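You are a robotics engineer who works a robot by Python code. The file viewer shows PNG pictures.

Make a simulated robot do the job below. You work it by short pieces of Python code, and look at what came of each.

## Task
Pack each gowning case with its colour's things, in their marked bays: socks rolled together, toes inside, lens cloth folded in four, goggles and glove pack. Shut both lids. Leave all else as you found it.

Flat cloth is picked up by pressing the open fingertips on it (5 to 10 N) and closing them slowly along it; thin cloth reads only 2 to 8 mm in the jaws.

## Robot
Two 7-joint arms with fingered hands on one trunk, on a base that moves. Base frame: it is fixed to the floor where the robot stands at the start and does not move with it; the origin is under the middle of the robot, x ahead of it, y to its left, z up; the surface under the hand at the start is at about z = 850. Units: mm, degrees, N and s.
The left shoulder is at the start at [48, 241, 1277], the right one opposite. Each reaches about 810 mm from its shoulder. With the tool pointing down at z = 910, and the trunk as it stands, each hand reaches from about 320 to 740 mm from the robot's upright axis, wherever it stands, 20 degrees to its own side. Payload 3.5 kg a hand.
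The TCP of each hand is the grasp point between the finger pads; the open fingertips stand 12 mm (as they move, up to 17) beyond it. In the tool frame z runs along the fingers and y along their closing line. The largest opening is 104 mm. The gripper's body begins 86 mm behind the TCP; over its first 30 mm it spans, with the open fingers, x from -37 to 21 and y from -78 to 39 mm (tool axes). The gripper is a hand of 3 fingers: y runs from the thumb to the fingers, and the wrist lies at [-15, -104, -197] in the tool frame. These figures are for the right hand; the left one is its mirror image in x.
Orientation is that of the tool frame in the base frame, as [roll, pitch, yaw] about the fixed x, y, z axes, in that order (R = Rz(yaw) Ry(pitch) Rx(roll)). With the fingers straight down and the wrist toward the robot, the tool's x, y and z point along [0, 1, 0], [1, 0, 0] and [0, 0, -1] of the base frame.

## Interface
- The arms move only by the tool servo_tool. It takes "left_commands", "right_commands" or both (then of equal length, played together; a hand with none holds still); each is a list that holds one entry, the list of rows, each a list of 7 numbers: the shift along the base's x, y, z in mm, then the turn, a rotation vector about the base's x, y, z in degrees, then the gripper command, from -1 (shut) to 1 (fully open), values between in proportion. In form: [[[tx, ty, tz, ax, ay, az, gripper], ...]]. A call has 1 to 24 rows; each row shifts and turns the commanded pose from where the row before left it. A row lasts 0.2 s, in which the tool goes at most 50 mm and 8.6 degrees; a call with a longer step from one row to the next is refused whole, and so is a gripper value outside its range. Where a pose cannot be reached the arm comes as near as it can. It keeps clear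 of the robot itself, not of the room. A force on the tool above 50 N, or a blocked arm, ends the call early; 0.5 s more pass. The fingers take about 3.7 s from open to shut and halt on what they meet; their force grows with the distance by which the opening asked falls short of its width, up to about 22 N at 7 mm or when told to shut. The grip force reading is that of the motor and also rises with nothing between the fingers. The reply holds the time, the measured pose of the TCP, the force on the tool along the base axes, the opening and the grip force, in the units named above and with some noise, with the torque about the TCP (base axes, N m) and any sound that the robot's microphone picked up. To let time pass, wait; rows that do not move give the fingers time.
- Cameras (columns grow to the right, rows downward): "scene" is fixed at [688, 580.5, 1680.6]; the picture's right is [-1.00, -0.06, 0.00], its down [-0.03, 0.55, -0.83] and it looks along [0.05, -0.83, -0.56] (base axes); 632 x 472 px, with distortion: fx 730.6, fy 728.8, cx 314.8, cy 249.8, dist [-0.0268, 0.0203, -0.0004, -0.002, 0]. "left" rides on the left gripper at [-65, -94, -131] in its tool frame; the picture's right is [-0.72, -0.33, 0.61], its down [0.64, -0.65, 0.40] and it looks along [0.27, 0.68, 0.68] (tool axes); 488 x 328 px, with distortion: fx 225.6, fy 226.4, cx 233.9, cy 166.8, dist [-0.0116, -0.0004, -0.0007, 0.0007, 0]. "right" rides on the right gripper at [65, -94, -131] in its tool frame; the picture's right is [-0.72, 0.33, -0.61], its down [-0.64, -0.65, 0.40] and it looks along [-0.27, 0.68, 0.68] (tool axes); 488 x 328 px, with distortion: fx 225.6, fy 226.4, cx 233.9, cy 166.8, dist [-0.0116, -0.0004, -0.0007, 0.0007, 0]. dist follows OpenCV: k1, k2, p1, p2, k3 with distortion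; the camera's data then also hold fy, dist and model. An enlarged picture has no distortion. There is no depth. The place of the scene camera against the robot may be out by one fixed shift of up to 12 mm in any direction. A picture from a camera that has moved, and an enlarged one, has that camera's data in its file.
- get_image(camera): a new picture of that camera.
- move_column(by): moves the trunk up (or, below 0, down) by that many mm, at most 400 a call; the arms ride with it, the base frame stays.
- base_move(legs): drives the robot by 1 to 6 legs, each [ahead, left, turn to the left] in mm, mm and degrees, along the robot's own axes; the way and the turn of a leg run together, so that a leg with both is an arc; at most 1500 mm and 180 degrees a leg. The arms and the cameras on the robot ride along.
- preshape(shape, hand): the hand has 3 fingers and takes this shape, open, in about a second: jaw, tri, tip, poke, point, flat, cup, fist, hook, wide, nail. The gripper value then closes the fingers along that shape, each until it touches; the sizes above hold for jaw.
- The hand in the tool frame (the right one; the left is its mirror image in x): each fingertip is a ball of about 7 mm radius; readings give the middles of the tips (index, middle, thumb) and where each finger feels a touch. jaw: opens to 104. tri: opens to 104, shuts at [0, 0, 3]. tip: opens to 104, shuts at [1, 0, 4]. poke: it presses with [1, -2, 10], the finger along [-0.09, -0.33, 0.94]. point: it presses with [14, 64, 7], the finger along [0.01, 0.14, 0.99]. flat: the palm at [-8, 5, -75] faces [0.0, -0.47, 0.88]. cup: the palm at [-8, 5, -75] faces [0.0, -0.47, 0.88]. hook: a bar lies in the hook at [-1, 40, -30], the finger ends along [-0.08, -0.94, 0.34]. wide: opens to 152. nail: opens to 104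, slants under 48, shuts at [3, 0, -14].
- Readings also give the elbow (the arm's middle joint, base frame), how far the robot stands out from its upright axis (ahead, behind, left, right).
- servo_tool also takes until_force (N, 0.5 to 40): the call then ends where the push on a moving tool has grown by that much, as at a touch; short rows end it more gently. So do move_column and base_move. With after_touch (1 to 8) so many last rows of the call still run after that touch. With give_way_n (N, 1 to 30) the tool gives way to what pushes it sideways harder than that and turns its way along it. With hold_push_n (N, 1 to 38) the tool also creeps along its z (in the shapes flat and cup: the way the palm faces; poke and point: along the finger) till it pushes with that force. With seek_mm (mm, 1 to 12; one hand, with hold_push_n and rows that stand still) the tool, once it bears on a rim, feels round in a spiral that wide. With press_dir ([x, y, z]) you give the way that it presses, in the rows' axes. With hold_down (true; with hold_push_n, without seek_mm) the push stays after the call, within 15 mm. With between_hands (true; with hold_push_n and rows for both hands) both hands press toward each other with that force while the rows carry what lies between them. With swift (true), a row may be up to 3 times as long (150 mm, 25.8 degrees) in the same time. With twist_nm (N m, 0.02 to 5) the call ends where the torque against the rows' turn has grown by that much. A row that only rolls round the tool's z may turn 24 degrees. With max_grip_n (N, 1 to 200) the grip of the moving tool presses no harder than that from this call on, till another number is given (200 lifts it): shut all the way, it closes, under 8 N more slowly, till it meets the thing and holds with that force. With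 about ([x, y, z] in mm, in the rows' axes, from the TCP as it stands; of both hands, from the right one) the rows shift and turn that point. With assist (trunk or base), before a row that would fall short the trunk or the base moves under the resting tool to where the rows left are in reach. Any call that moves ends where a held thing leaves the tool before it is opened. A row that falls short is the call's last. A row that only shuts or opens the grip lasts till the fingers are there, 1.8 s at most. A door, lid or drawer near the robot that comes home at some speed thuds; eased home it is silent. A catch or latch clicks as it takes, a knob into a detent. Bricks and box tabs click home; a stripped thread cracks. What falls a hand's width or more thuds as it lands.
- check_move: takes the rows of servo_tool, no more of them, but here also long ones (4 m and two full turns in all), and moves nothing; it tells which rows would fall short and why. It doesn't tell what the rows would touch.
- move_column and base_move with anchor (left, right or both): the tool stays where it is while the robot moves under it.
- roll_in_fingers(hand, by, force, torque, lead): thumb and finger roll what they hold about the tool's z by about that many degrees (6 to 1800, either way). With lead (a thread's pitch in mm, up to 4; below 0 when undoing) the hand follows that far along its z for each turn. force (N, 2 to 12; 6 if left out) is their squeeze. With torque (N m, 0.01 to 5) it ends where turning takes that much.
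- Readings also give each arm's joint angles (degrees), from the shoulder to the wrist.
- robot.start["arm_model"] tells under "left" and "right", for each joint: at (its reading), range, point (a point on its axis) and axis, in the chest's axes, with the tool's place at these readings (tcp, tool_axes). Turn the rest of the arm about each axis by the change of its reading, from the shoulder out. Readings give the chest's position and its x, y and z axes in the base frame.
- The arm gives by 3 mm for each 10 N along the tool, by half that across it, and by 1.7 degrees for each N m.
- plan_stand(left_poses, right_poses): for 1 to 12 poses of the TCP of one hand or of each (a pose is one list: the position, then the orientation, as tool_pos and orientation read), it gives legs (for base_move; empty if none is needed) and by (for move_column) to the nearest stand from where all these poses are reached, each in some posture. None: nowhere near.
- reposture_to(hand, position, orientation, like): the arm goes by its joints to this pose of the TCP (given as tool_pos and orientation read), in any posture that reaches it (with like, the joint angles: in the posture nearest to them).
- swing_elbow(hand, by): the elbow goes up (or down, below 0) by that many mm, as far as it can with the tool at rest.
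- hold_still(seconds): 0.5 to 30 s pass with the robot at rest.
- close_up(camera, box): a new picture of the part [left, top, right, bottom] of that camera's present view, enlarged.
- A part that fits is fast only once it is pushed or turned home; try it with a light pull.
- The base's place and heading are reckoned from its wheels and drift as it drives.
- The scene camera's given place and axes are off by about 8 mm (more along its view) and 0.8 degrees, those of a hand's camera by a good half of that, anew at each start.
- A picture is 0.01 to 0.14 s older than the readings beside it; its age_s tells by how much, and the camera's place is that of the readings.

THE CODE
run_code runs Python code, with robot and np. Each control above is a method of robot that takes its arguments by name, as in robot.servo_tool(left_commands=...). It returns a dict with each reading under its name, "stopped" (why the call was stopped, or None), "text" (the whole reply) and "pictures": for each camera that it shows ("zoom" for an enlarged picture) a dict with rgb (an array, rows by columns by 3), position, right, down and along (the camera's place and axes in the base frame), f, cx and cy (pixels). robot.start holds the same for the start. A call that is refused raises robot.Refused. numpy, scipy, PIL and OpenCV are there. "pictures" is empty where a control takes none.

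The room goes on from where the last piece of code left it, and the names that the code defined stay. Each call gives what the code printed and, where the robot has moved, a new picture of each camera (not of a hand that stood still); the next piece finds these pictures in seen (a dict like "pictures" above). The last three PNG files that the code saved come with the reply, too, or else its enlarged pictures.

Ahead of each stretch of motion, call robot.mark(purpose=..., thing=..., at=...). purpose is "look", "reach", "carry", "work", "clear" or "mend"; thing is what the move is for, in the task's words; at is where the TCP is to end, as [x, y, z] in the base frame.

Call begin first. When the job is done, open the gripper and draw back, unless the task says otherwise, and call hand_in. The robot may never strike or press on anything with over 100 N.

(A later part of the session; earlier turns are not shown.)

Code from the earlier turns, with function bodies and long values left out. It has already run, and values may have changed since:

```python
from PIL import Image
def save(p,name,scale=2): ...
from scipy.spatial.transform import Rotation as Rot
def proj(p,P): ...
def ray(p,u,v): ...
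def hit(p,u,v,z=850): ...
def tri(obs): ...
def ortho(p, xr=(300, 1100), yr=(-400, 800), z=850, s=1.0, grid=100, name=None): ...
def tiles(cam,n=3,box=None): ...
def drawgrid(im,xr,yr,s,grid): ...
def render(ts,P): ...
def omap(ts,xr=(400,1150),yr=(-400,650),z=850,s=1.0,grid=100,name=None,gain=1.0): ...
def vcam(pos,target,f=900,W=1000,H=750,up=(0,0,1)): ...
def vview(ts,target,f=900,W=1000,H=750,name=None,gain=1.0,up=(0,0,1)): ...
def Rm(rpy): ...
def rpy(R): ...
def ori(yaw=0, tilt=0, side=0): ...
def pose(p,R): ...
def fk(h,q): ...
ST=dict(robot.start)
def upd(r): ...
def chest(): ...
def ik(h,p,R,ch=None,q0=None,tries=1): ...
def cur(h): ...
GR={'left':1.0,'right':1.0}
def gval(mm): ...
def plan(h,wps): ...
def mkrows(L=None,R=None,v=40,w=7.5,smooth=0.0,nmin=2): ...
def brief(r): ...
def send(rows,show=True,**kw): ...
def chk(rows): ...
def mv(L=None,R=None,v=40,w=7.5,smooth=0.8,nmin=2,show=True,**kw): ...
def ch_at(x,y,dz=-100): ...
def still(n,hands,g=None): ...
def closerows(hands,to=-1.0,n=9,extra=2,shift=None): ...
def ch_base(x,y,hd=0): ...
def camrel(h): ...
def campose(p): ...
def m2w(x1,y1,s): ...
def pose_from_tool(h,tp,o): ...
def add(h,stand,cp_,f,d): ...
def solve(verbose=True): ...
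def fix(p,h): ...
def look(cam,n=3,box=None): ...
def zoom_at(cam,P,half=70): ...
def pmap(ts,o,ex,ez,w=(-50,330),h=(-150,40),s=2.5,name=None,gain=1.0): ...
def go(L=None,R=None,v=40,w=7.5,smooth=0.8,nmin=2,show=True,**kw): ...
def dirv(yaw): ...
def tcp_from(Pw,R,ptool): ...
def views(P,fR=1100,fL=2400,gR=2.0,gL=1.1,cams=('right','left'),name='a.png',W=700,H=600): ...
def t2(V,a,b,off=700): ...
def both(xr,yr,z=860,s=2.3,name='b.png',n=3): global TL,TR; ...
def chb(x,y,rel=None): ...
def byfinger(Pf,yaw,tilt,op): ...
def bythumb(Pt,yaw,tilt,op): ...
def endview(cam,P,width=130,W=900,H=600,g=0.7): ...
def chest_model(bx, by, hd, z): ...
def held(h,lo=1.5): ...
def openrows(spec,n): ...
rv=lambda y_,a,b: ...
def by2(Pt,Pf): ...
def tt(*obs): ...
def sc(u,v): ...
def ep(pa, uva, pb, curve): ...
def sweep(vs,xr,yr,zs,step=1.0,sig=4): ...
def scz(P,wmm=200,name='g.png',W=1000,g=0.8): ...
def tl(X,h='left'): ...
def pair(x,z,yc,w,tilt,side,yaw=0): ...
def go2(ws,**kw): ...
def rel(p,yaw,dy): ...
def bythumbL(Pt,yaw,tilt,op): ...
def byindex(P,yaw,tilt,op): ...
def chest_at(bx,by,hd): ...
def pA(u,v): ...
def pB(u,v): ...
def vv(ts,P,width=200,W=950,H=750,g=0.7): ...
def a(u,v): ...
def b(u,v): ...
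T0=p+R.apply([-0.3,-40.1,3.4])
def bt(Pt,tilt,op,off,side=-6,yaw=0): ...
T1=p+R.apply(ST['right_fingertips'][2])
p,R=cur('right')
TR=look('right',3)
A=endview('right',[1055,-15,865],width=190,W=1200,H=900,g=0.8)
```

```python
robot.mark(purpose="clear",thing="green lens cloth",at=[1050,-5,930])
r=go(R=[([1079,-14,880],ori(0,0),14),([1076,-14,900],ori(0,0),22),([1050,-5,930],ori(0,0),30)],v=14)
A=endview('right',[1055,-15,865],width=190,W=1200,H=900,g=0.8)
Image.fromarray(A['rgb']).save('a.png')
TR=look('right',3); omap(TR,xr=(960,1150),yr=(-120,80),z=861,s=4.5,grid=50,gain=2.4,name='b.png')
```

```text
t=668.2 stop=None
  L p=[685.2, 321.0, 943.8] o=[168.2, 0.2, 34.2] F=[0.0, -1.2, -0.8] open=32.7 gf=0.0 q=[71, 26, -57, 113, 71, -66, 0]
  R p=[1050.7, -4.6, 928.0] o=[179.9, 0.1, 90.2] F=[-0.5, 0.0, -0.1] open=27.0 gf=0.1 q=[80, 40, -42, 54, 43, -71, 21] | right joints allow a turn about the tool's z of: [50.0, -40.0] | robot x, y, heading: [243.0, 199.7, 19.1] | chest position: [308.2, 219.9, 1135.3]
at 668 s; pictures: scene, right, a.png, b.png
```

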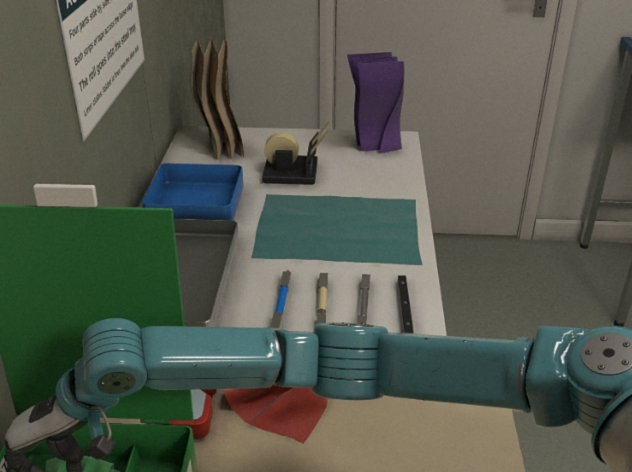

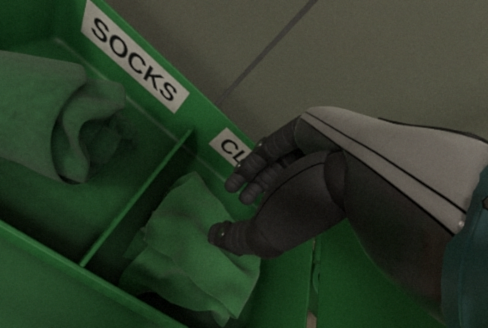

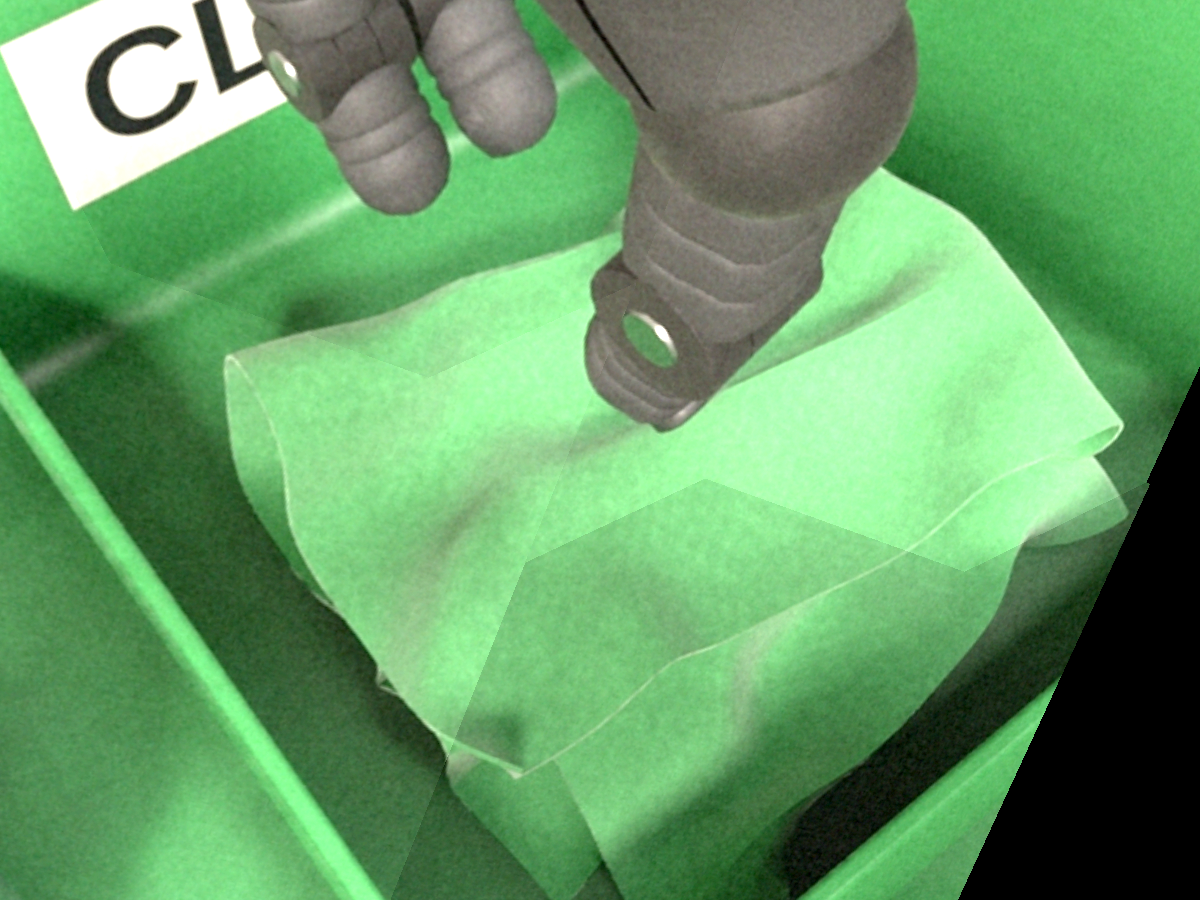

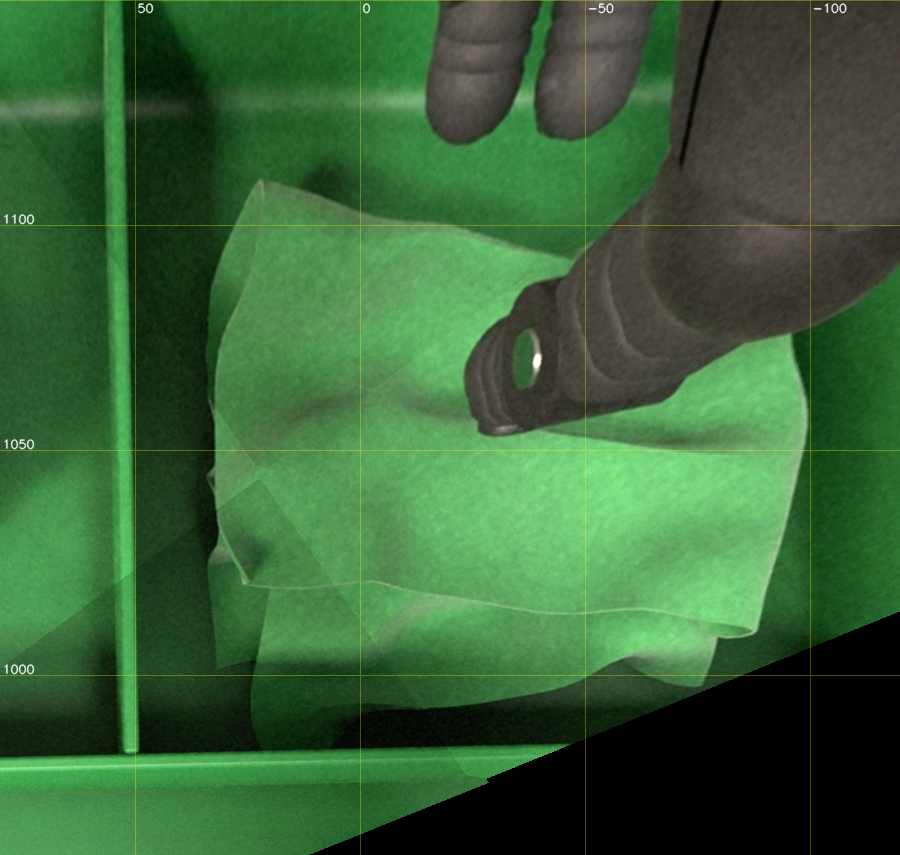

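```python
robot.mark(purpose="work",thing="green socks",at=[1086,135,888])
r=go(R=[([1040,60,950],ori(0,5),16),([1040,135,942],ori(0,8),10),([1058,136,922],ori(0,8),10),([1076,136,903],ori(0,8),10)],v=20)
SB=endview('right',[1055,140,885],width=190,W=1100,H=850,g=0.8); Image.fromarray(SB['rgb']).save('a.png')
```

```text
t=670.9 stop=None
  L p=[685.1, 320.7, 944.0] o=[168.2, 0.2, 34.2] F=[0.0, -0.8, -0.6] open=32.7 gf=0.2 q=[71, 26, -57, 113, 71, -66, 0]
  R p=[1076.1, 135.1, 903.7] o=[171.7, -0.2, 90.0] F=[-0.9, 0.3, 0.3] open=9.2 gf=0.1 q=[81, 23, -49, 46, 28, -61, 36] | right joints allow a turn about the tool's z of: [30.0, -40.0] | robot x, y, heading: [243.0, 199.6, 19.1] | chest position: [308.2, 219.8, 1135.2]
at 671 s; pictures: scene, right, a.png
```

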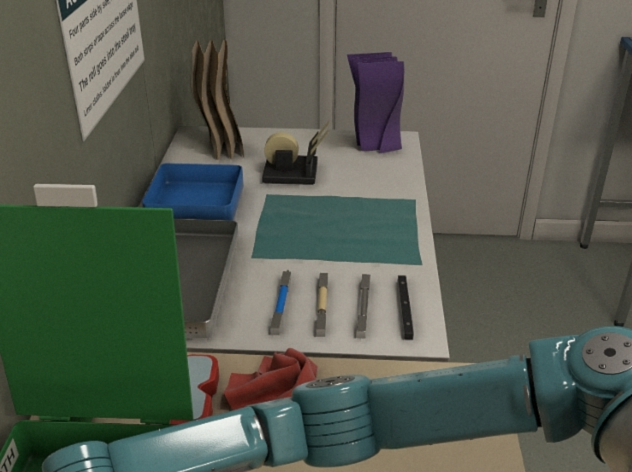

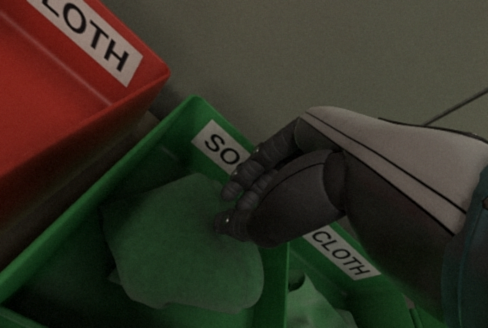

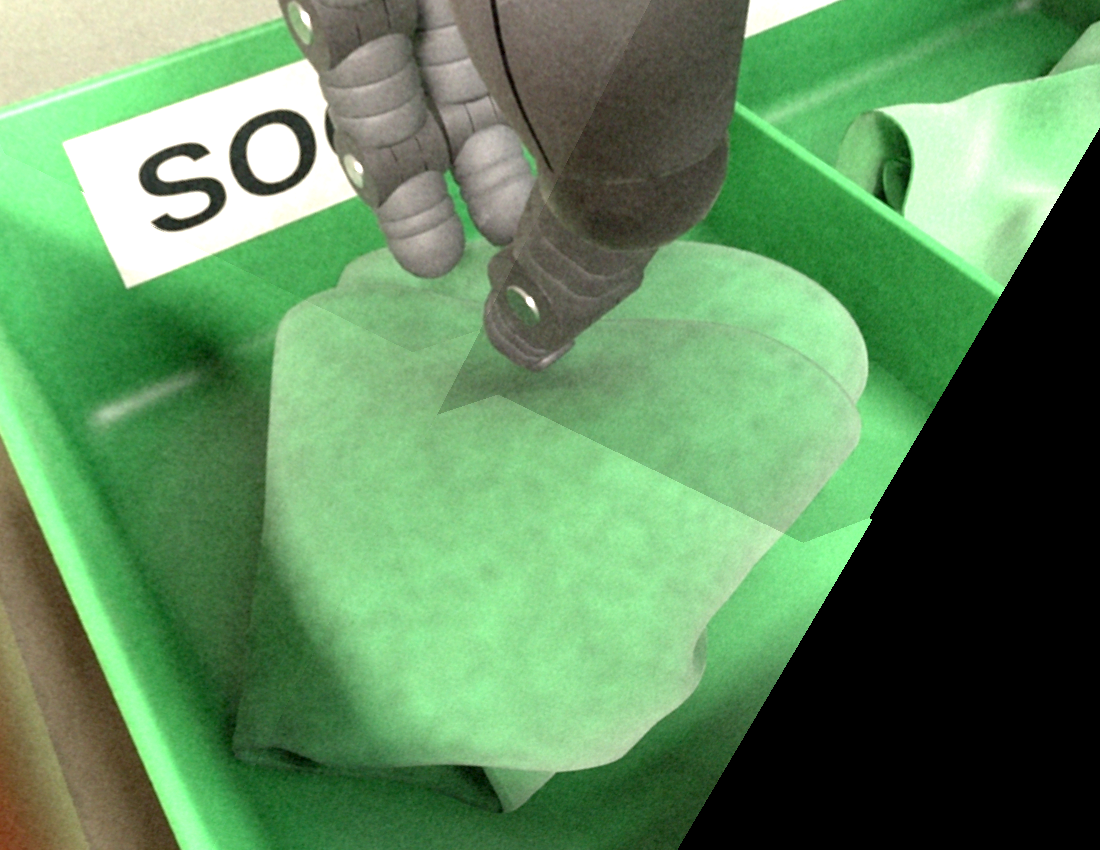

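```python
r=go(R=[([1087,135,891],ori(0,8),10),([1091,135,880],ori(0,8),10)],v=9)
SB=endview('right',[1060,140,880],width=190,W=1000,H=800,g=0.8)
robot.mark(purpose="clear",thing="green socks",at=[1040,40,950])
r=go(R=[([1093,135,915],ori(0,8),12),([1085,120,945],ori(0,8),16),([1040,30,950],ori(0,3),30)],v=22)
SC=endview('right',[1055,125,885],width=190,W=1000,H=800,g=0.8)
Image.fromarray(np.hstack([SB['rgb'],SC['rgb']])).save('a.png')
```

```text
t=672.8 stop=None
  L p=[683.9, 320.8, 944.3] o=[168.2, 0.1, 34.2] F=[-0.1, -1.1, -1.4] open=32.7 gf=0.1 q=[71, 26, -57, 113, 71, -66, 0]
  R p=[1090.5, 136.3, 883.3] o=[171.6, 0.1, 89.8] F=[-9.7, -0.3, 6.0] open=10.0 gf=0.0 q=[84, 17, -49, 31, 28, -53, 32] | right_touch: [-, [-11.4, 47.6, -29.4], -] | right joints allow a turn about the tool's z of: [10.0, -20.0] | robot x, y, heading: [243.0, 199.7, 19.1] | chest position: [306.7, 219.9, 1135.3]
t=675.2 stop=None
  L p=[685.1, 320.9, 943.8] o=[168.2, 0.2, 34.3] F=[-0.3, -0.4, -1.3] open=32.7 gf=0.1 q=[71, 26, -57, 113, 71, -66, 0]
  R p=[1041.0, 29.1, 946.1] o=[177.5, -0.2, 90.0] F=[-0.4, 0.4, -0.8] open=28.3 gf=0.1 q=[79, 40, -43, 63, 40, -74, 29] | right joints allow a turn about the tool's z of: [60.0, -50.0] | robot x, y, heading: [243.0, 199.7, 19.1] | chest position: [308.3, 219.9, 1135.2]
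at 675 s; pictures: scene, right, a.png
```

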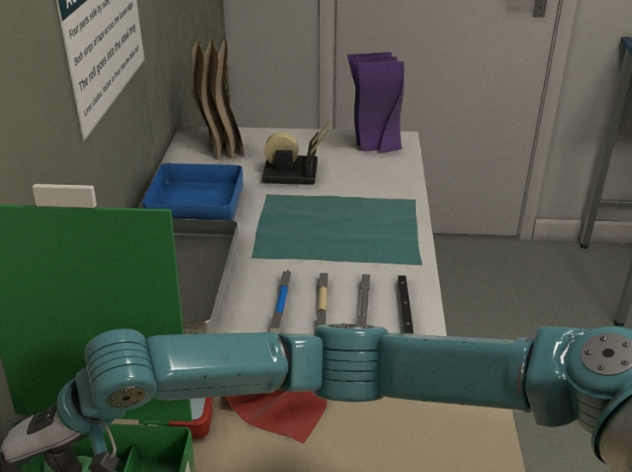

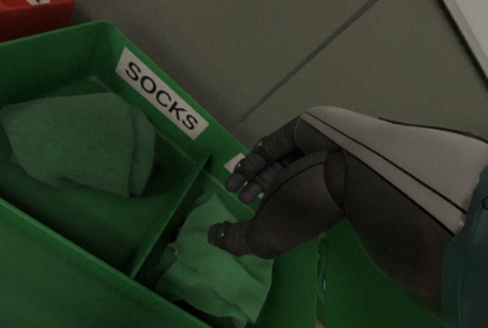

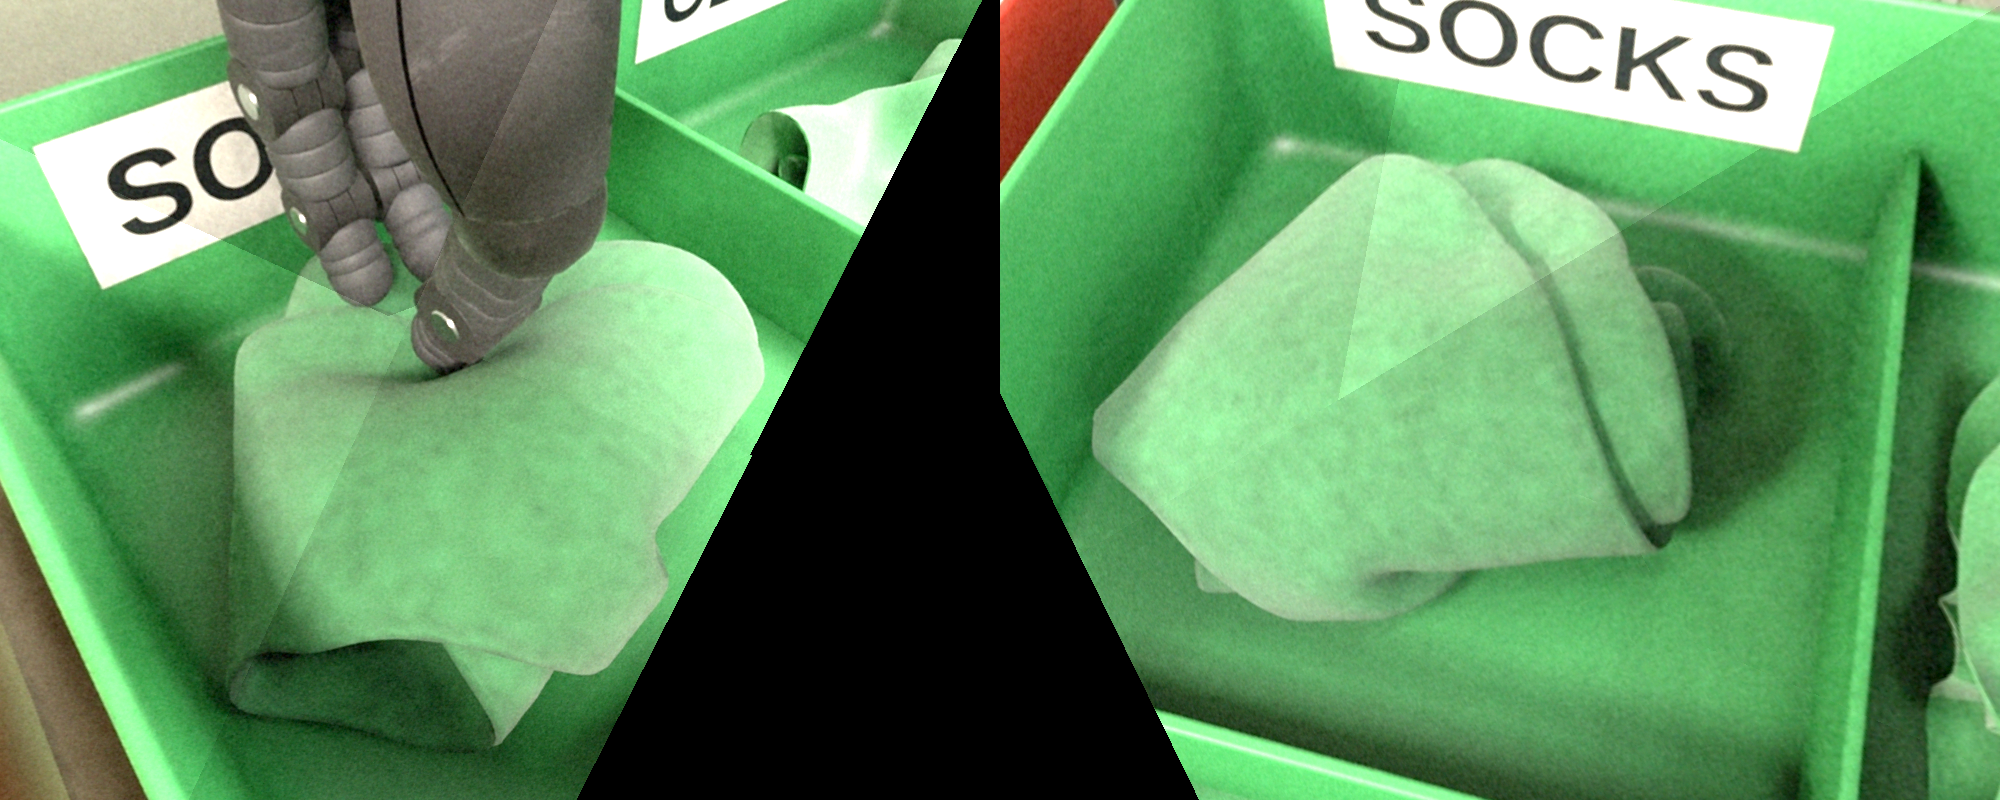

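```python
robot.mark(purpose="mend",thing="green lens cloth",at=[1037,-5,868])
r=go(R=[([1038,-3,915],ori(0,3),44),([1038,-5,876],ori(0,3),44)],v=20)
r=send(still(4,['right']),hold_push_n=4,press_dir=[0,0,-1])
A=endview('right',[1040,-5,865],width=170,W=1200,H=900,g=0.8)
Image.fromarray(A['rgb']).save('a.png')
p,R=cur('right'); print([ (p+R.apply(t)).round(1) for t in ST['right_fingertips']])
```

```text
t=676.8 stop=None
  L p=[685.2, 320.9, 943.9] o=[168.2, 0.2, 34.2] F=[0.1, -0.3, -1.1] open=32.7 gf=0.1 q=[71, 26, -57, 113, 71, -66, 0]
  R p=[1038.0, -4.9, 876.6] o=[177.2, 0.2, 90.1] F=[-0.3, 0.6, -0.1] open=41.2 gf=0.0 q=[70, 43, -42, 63, 40, -65, 28] | right joints allow a turn about the tool's z of: [60.0, -50.0] | robot x, y, heading: [243.0, 199.7, 19.1] | chest position: [308.3, 219.9, 1135.2]
t=677.9 stop=None
  L p=[685.2, 320.9, 943.9] o=[168.2, 0.2, 34.2] F=[0.4, -0.4, -1.3] open=32.7 gf=0.2 q=[71, 26, -57, 113, 71, -66, 0]
  R p=[1037.9, -4.8, 869.6] o=[177.2, 0.2, 90.1] F=[-0.3, 0.2, 0.6] open=41.2 gf=0.0 q=[69, 43, -42, 62, 40, -64, 28] | left_mean force: [-0.04, -0.45, -1.04] | right_mean force: [-0.1, 0.49, -0.01] | right joints allow a turn about the tool's z of: [60.0, -50.0] | robot x, y, heading: [243.0, 199.7, 19.1] | chest position: [308.3, 219.9, 1135.2]
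[array([1067.2,    1.3,  866.2]), array([1067.5,  -15.9,  867.8]), array([1009.5,   -5.8,  864.9])]
at 678 s; pictures: scene, right, a.png
```

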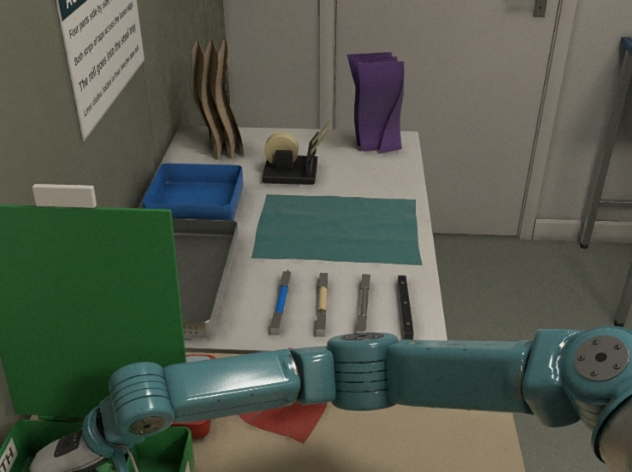

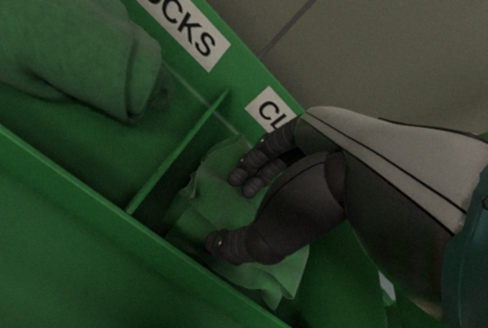

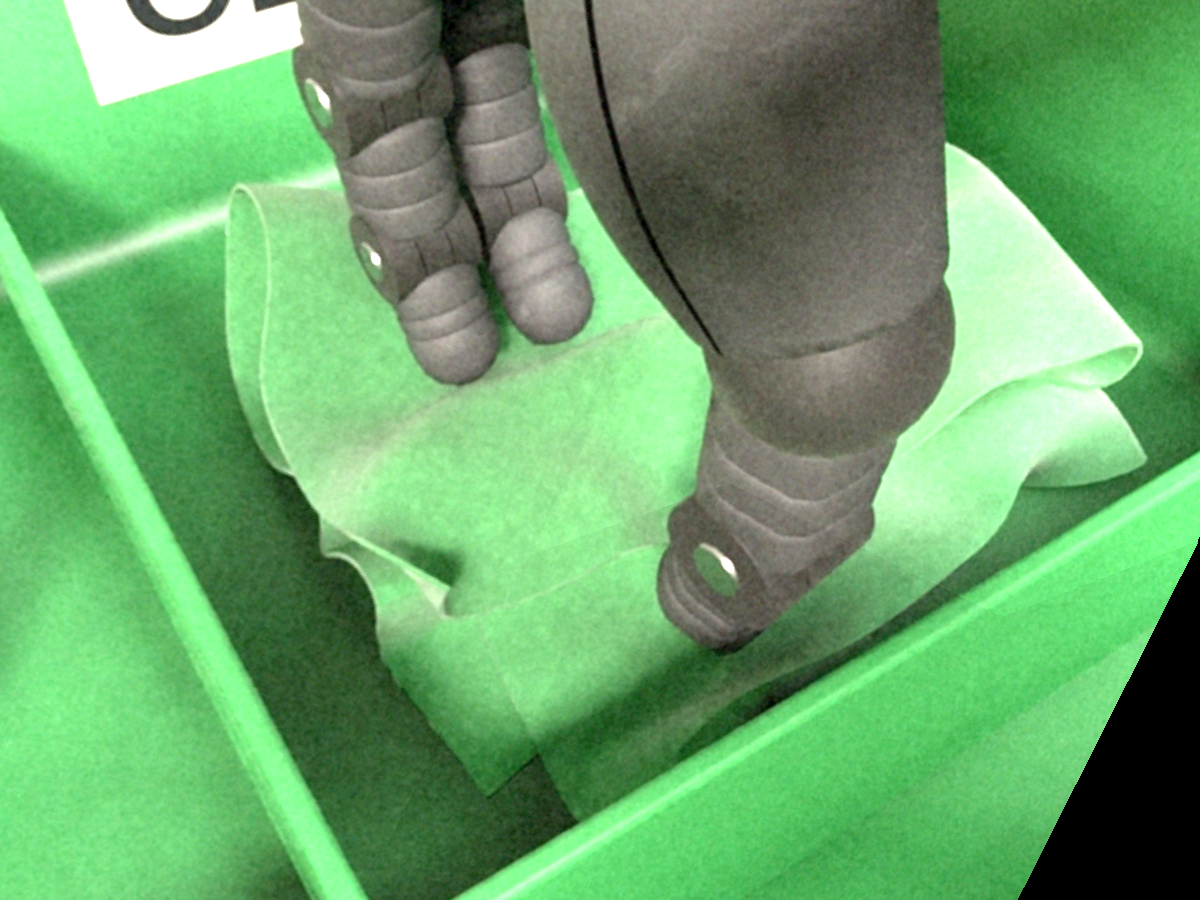

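```python
r=send(still(4,['right']),hold_push_n=3,press_dir=[0,0,-1])
r=send(closerows(['right'],to=gval(20),n=6,extra=1,shift={'right':[-11,0,0]}),hold_push_n=3,press_dir=[0,0,-1],max_grip_n=16)
A=endview('right',[1030,-5,865],width=170,W=1200,H=900,g=0.8)
Image.fromarray(A['rgb']).save('a.png')
p,R=cur('right'); print([ (p+R.apply(t)).round(1) for t in ST['right_fingertips']])
```

```text
t=679.0 stop=None
  L p=[684.9, 320.9, 944.0] o=[168.2, 0.2, 34.2] F=[-0.1, -0.5, -1.1] open=32.7 gf=0.0 q=[71, 26, -57, 113, 71, -66, 0]
  R p=[1037.8, -4.9, 867.5] o=[177.1, 0.2, 90.1] F=[-0.4, 0.0, 3.8] open=42.9 gf=0.0 q=[69, 43, -42, 62, 40, -63, 28] | left_mean force: [-0.01, -0.49, -1.07] | right_mean force: [-0.51, 0.28, 1.61] | right joints allow a turn about the tool's z of: [60.0, -50.0] | robot x, y, heading: [243.0, 199.7, 19.1] | chest position: [307.9, 219.9, 1135.3]
t=680.9 stop=None
  L p=[684.8, 320.9, 944.0] o=[168.2, 0.2, 34.2] F=[0.1, -0.1, -1.1] open=32.7 gf=0.0 q=[71, 26, -57, 113, 71, -66, 0]
  R p=[1027.2, -5.3, 866.3] o=[176.9, 0.2, 90.0] F=[0.6, 0.3, 4.1] open=15.4 gf=1.3 q=[67, 45, -42, 67, 40, -64, 30] | right joints allow a turn about the tool's z of: [70.0, -50.0] | robot x, y, heading: [243.0, 199.6, 19.1] | chest position: [307.8, 219.9, 1135.3]
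[array([1039.3,    1. ,  864.4]), array([1043.5,  -16.5,  863.2]), array([1015.5,   -4.7,  864.1])]
at 681 s; pictures: scene, right, a.png
```

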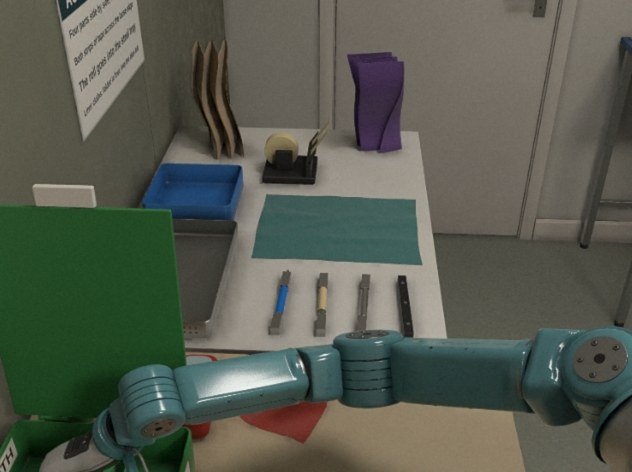

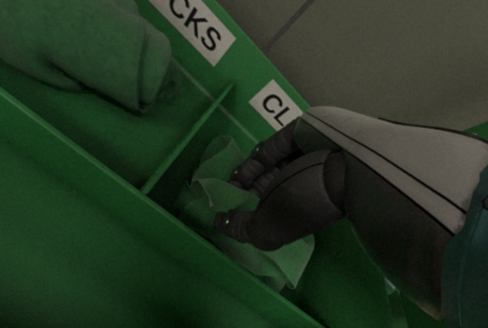

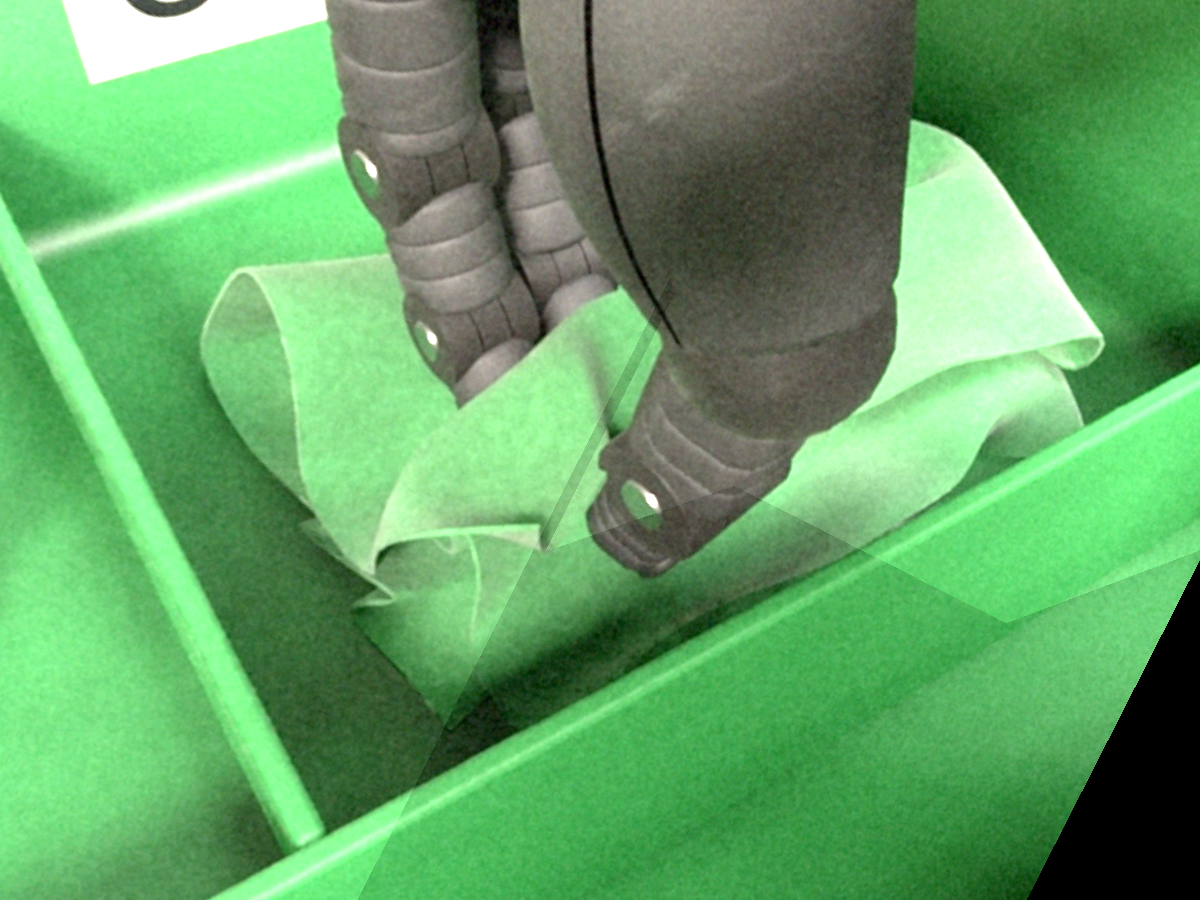

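```python
g=GR['right']
r=send({'right':[[0,0,5,0,0,0,g],[0,0,6,0,0,0,g]]+closerows(['right'],to=-1.0,n=3,extra=2,shift={'right':[-3,0,0]})['right']},max_grip_n=16)
A=endview('right',[1030,-5,870],width=170,W=1200,H=900,g=0.8)
Image.fromarray(A['rgb']).save('a.png')
p,R=cur('right'); print([ (p+R.apply(t)).round(1) for t in ST['right_fingertips']])
```

```text
t=683.7 stop=None
  L p=[685.2, 320.9, 943.9] o=[168.2, 0.2, 34.2] F=[0.0, -0.4, -1.1] open=32.7 gf=0.1 q=[71, 26, -57, 113, 71, -66, 0]
  R p=[1024.3, -5.1, 875.0] o=[176.9, 0.2, 90.0] F=[0.3, 0.5, 0.3] open=4.5 gf=15.8 q=[67, 46, -41, 69, 40, -66, 31] | left_mean force: [-0.29, -0.49, -0.94] | right_mean force: [0.37, 0.69, 0.27] | right joints allow a turn about the tool's z of: [70.0, -50.0] | robot x, y, heading: [243.0, 199.7, 19.1] | chest position: [308.3, 219.9, 1135.2]
[array([1032. ,    0.1,  872.7]), array([1031.5,  -16. ,  872.1]), array([1018.1,   -4.9,  873. ])]
at 684 s; pictures: scene, right, a.png
```

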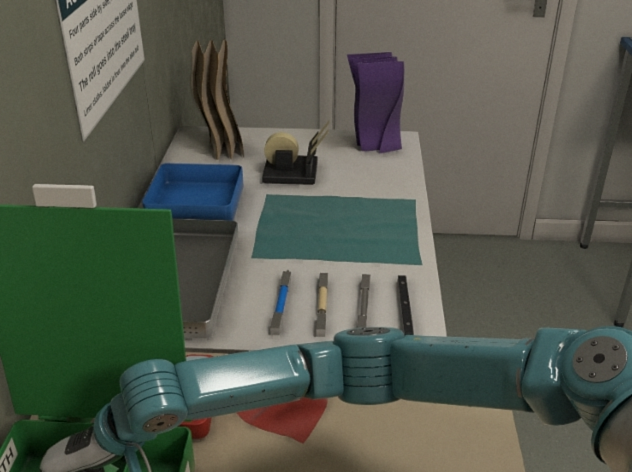

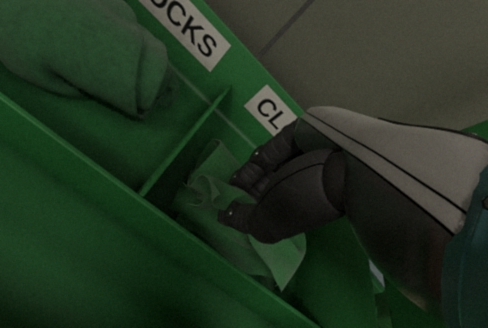

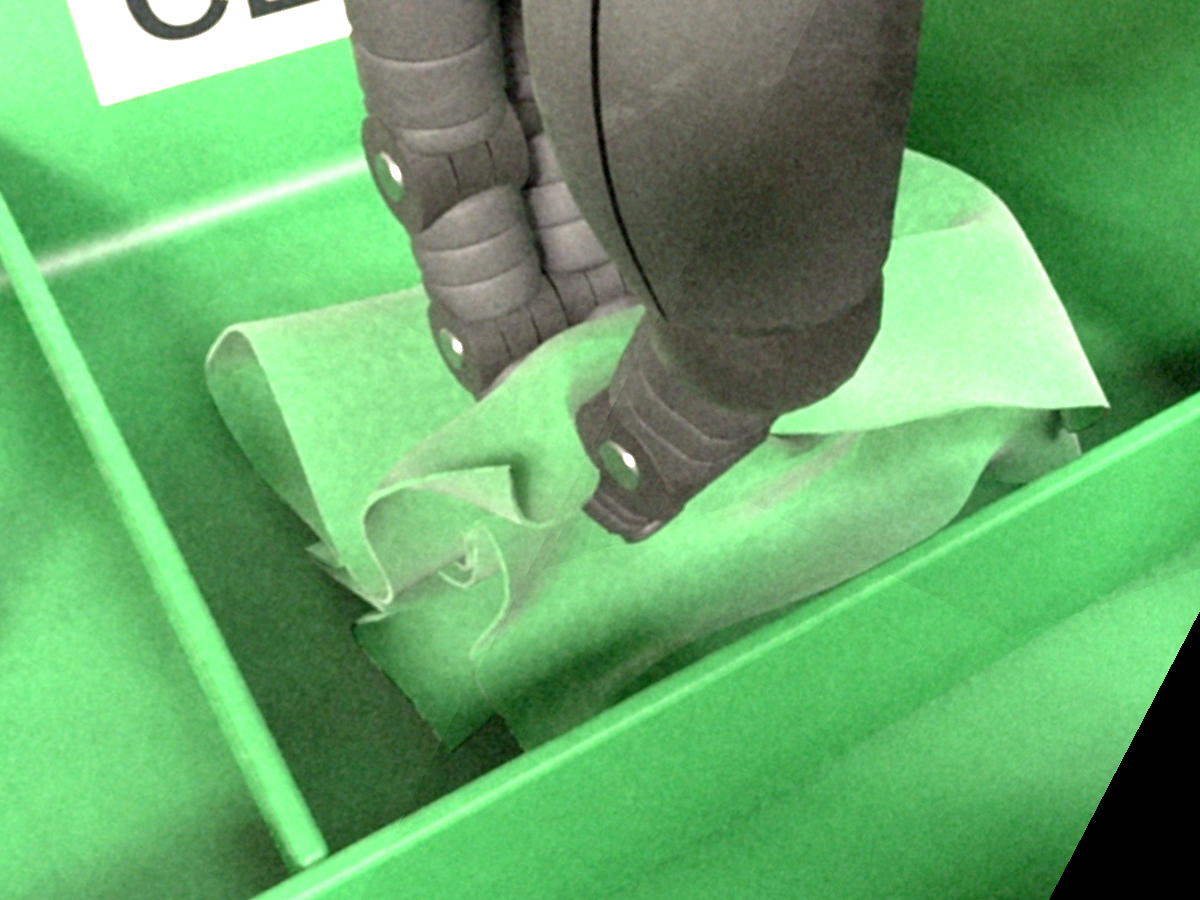

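```python
robot.mark(purpose="mend",thing="green lens cloth",at=[1050,-8,945])
r=go(R=[([1030,-5,905],ori(0,3),None),([1050,-8,945],ori(0,3),None)],v=14)
A=endview('right',[1040,-10,885],width=190,W=1100,H=850,g=0.8); B=endview('left',[1040,-10,910],width=190,W=900,H=850,g=0.7)
Image.fromarray(np.hstack([A['rgb'],B['rgb']])).save('a.png')
```

```text
t=685.4 stop=None
  L p=[685.2, 321.0, 943.9] o=[168.2, 0.2, 34.2] F=[-0.3, -0.3, -0.9] open=32.7 gf=0.0 q=[71, 26, -57, 113, 71, -66, 0]
  R p=[1049.4, -7.5, 944.5] o=[177.0, 0.1, 90.1] F=[-1.1, 0.7, -0.7] open=4.2 gf=16.0 q=[78, 42, -41, 60, 41, -71, 23] | right joints allow a turn about the tool's z of: [60.0, -40.0] | robot x, y, heading: [243.0, 199.7, 19.1] | chest position: [308.3, 220.0, 1135.2]
at 686 s; pictures: scene, right, a.png
```

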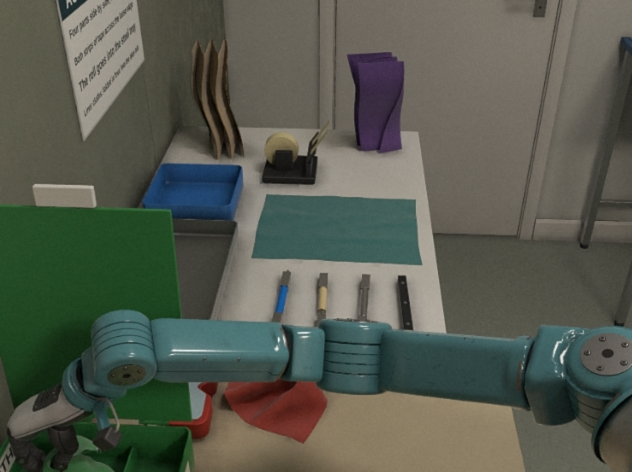

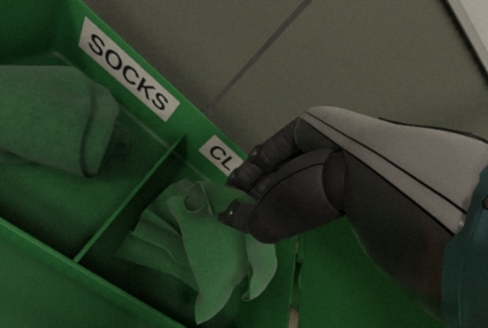

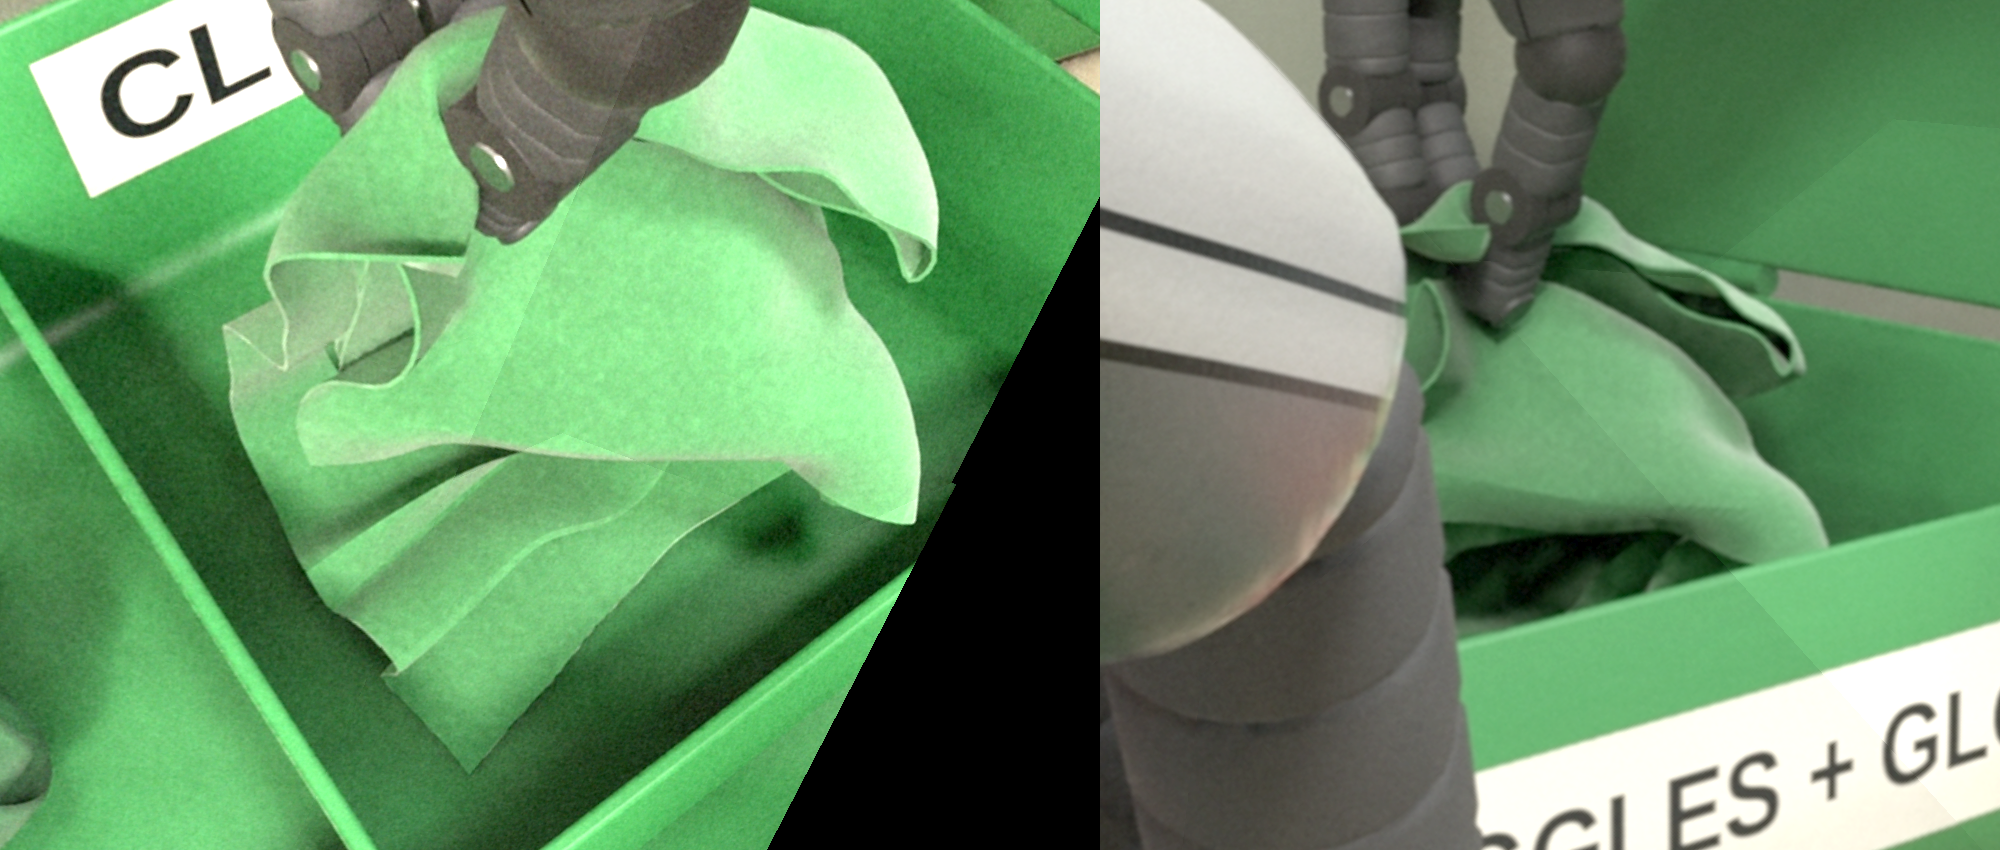

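```python
def leg_to(bx,by,hd):
    b0=np.array(ST['robot x, y, heading'],float); th=np.radians(hd-b0[2])
    d=Rot.from_euler('z',-b0[2],degrees=True).apply([bx-b0[0],by-b0[1],0])[:2]
    if abs(th)>1e-4:
        V=np.array([[np.sin(th),-(1-np.cos(th))],[1-np.cos(th),np.sin(th)]])/th; d=np.linalg.solve(V,d)
    return [float(d[0]),float(d[1]),float(hd-b0[2])]
def ride(p,bx,by,hd,dz=0):
    b0=np.array(ST['robot x, y, heading'],float)
    return Rot.from_euler('z',hd-b0[2],degrees=True).apply(np.array(p,float)-[b0[0],b0[1],0])+[bx,by,dz]
def unride(p,bx,by,hd,dz=0):
    b0=np.array(ST['robot x, y, heading'],float)
    return Rot.from_euler('z',b0[2]-hd,degrees=True).apply(np.array(p,float)-[bx,by,dz])+[b0[0],b0[1],0]
print(leg_to(73,-121,0), unride([600,-190,1150],73,-121,0,72)+[24,0,0], ride(cur('left')[0],73,-121,0,72))
```

```text
[-221.87670767447284, -289.38918248034736, -19.1] [ 787.6  306.9 1078. ] [ 530.5 -151.1 1015.9]
at 686 s; pictures: none, as the robot has not moved
```

```python
robot.mark(purpose="mend",thing="green lens cloth",at=[600,-200,1150])
r=upd(robot.move_column(by=72)); brief(r)
pr=unride([600,-200,1150],73,-121,0); pl=unride([560,40,1020],73,-121,0); hd=ST['robot x, y, heading'][2]
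print(pr,pl)
p,R=cur('right'); pL,RL=cur('left')
r=go(R=[(p+[-15,15,125],ori(0,12),None),(pr,ori(hd,15),None)],L=[((pL+pl)/2+[0,0,10],ori(-20,8,-30),33),(pl,ori(hd,0,-60),30)],v=35)
```

```text
t=687.0 stop=None
  L p=[685.5, 320.8, 1014.7] o=[168.3, 0.3, 34.1] F=[-0.3, -1.1, -0.8] open=32.7 gf=0.0 q=[64, 23, -52, 107, 70, -69, -6]
  R p=[1050.6, -7.7, 1014.4] o=[177.0, 0.0, 90.1] F=[-0.4, 0.4, -0.5] open=4.2 gf=15.6 q=[74, 30, -22, 47, 26, -71, 12] | robot x, y, heading: [243.0, 199.7, 19.1] | chest position: [286.7, 212.5, 1207.8]
[ 766.8  297.5 1150. ] [ 650.5  511.2 1020. ]
t=691.4 stop=None
  L p=[650.3, 511.3, 1021.5] o=[-179.8, 59.9, 109.5] F=[-0.2, -2.2, -1.5] open=31.3 gf=0.1 q=[24, 53, -17, 118, 77, -44, 52]
  R p=[765.3, 297.7, 1151.4] o=[165.5, 0.1, 109.1] F=[-1.2, 1.3, 0.7] open=4.2 gf=16.8 q=[79, 15, -46, 114, 28, -115, 55] | left joints allow a turn about the tool's z of: [190.0, -140.0] | right joints allow a turn about the tool's z of: [120.0, -210.0] | robot x, y, heading: [243.0, 199.6, 19.1] | chest position: [286.4, 212.4, 1206.5]
at 691 s; pictures: scene, right, left
```

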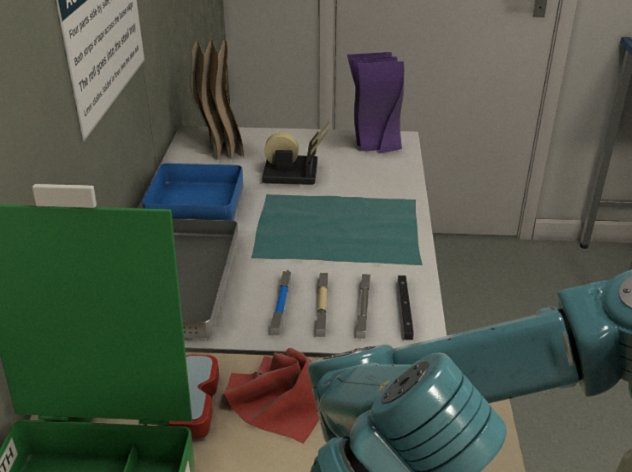

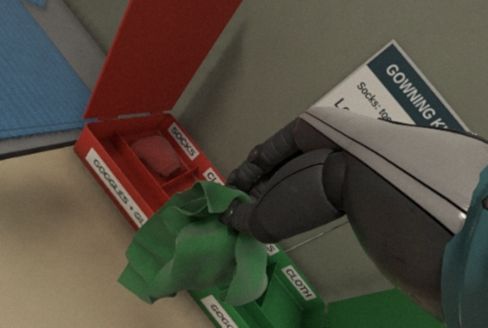

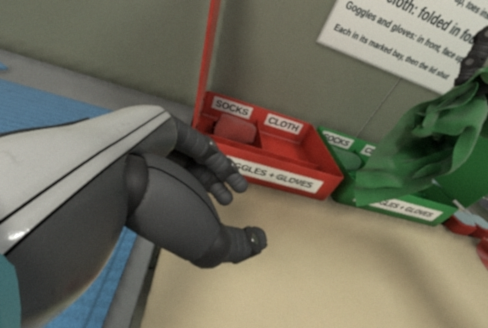

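```python
RA=endview('right',[1045,465,885],width=260,W=950,H=750,g=0.8); RB=endview('left',[1045,465,885],width=260,W=950,H=750,g=0.8)
Image.fromarray(np.hstack([RA['rgb'],RB['rgb']])).save('a.png')
print(RA['position'],RB['position'])
```

```text
[ 627.   318.3 1252.8] [ 537.4  556.2 1137.9]
at 693 s; pictures: a.png
```

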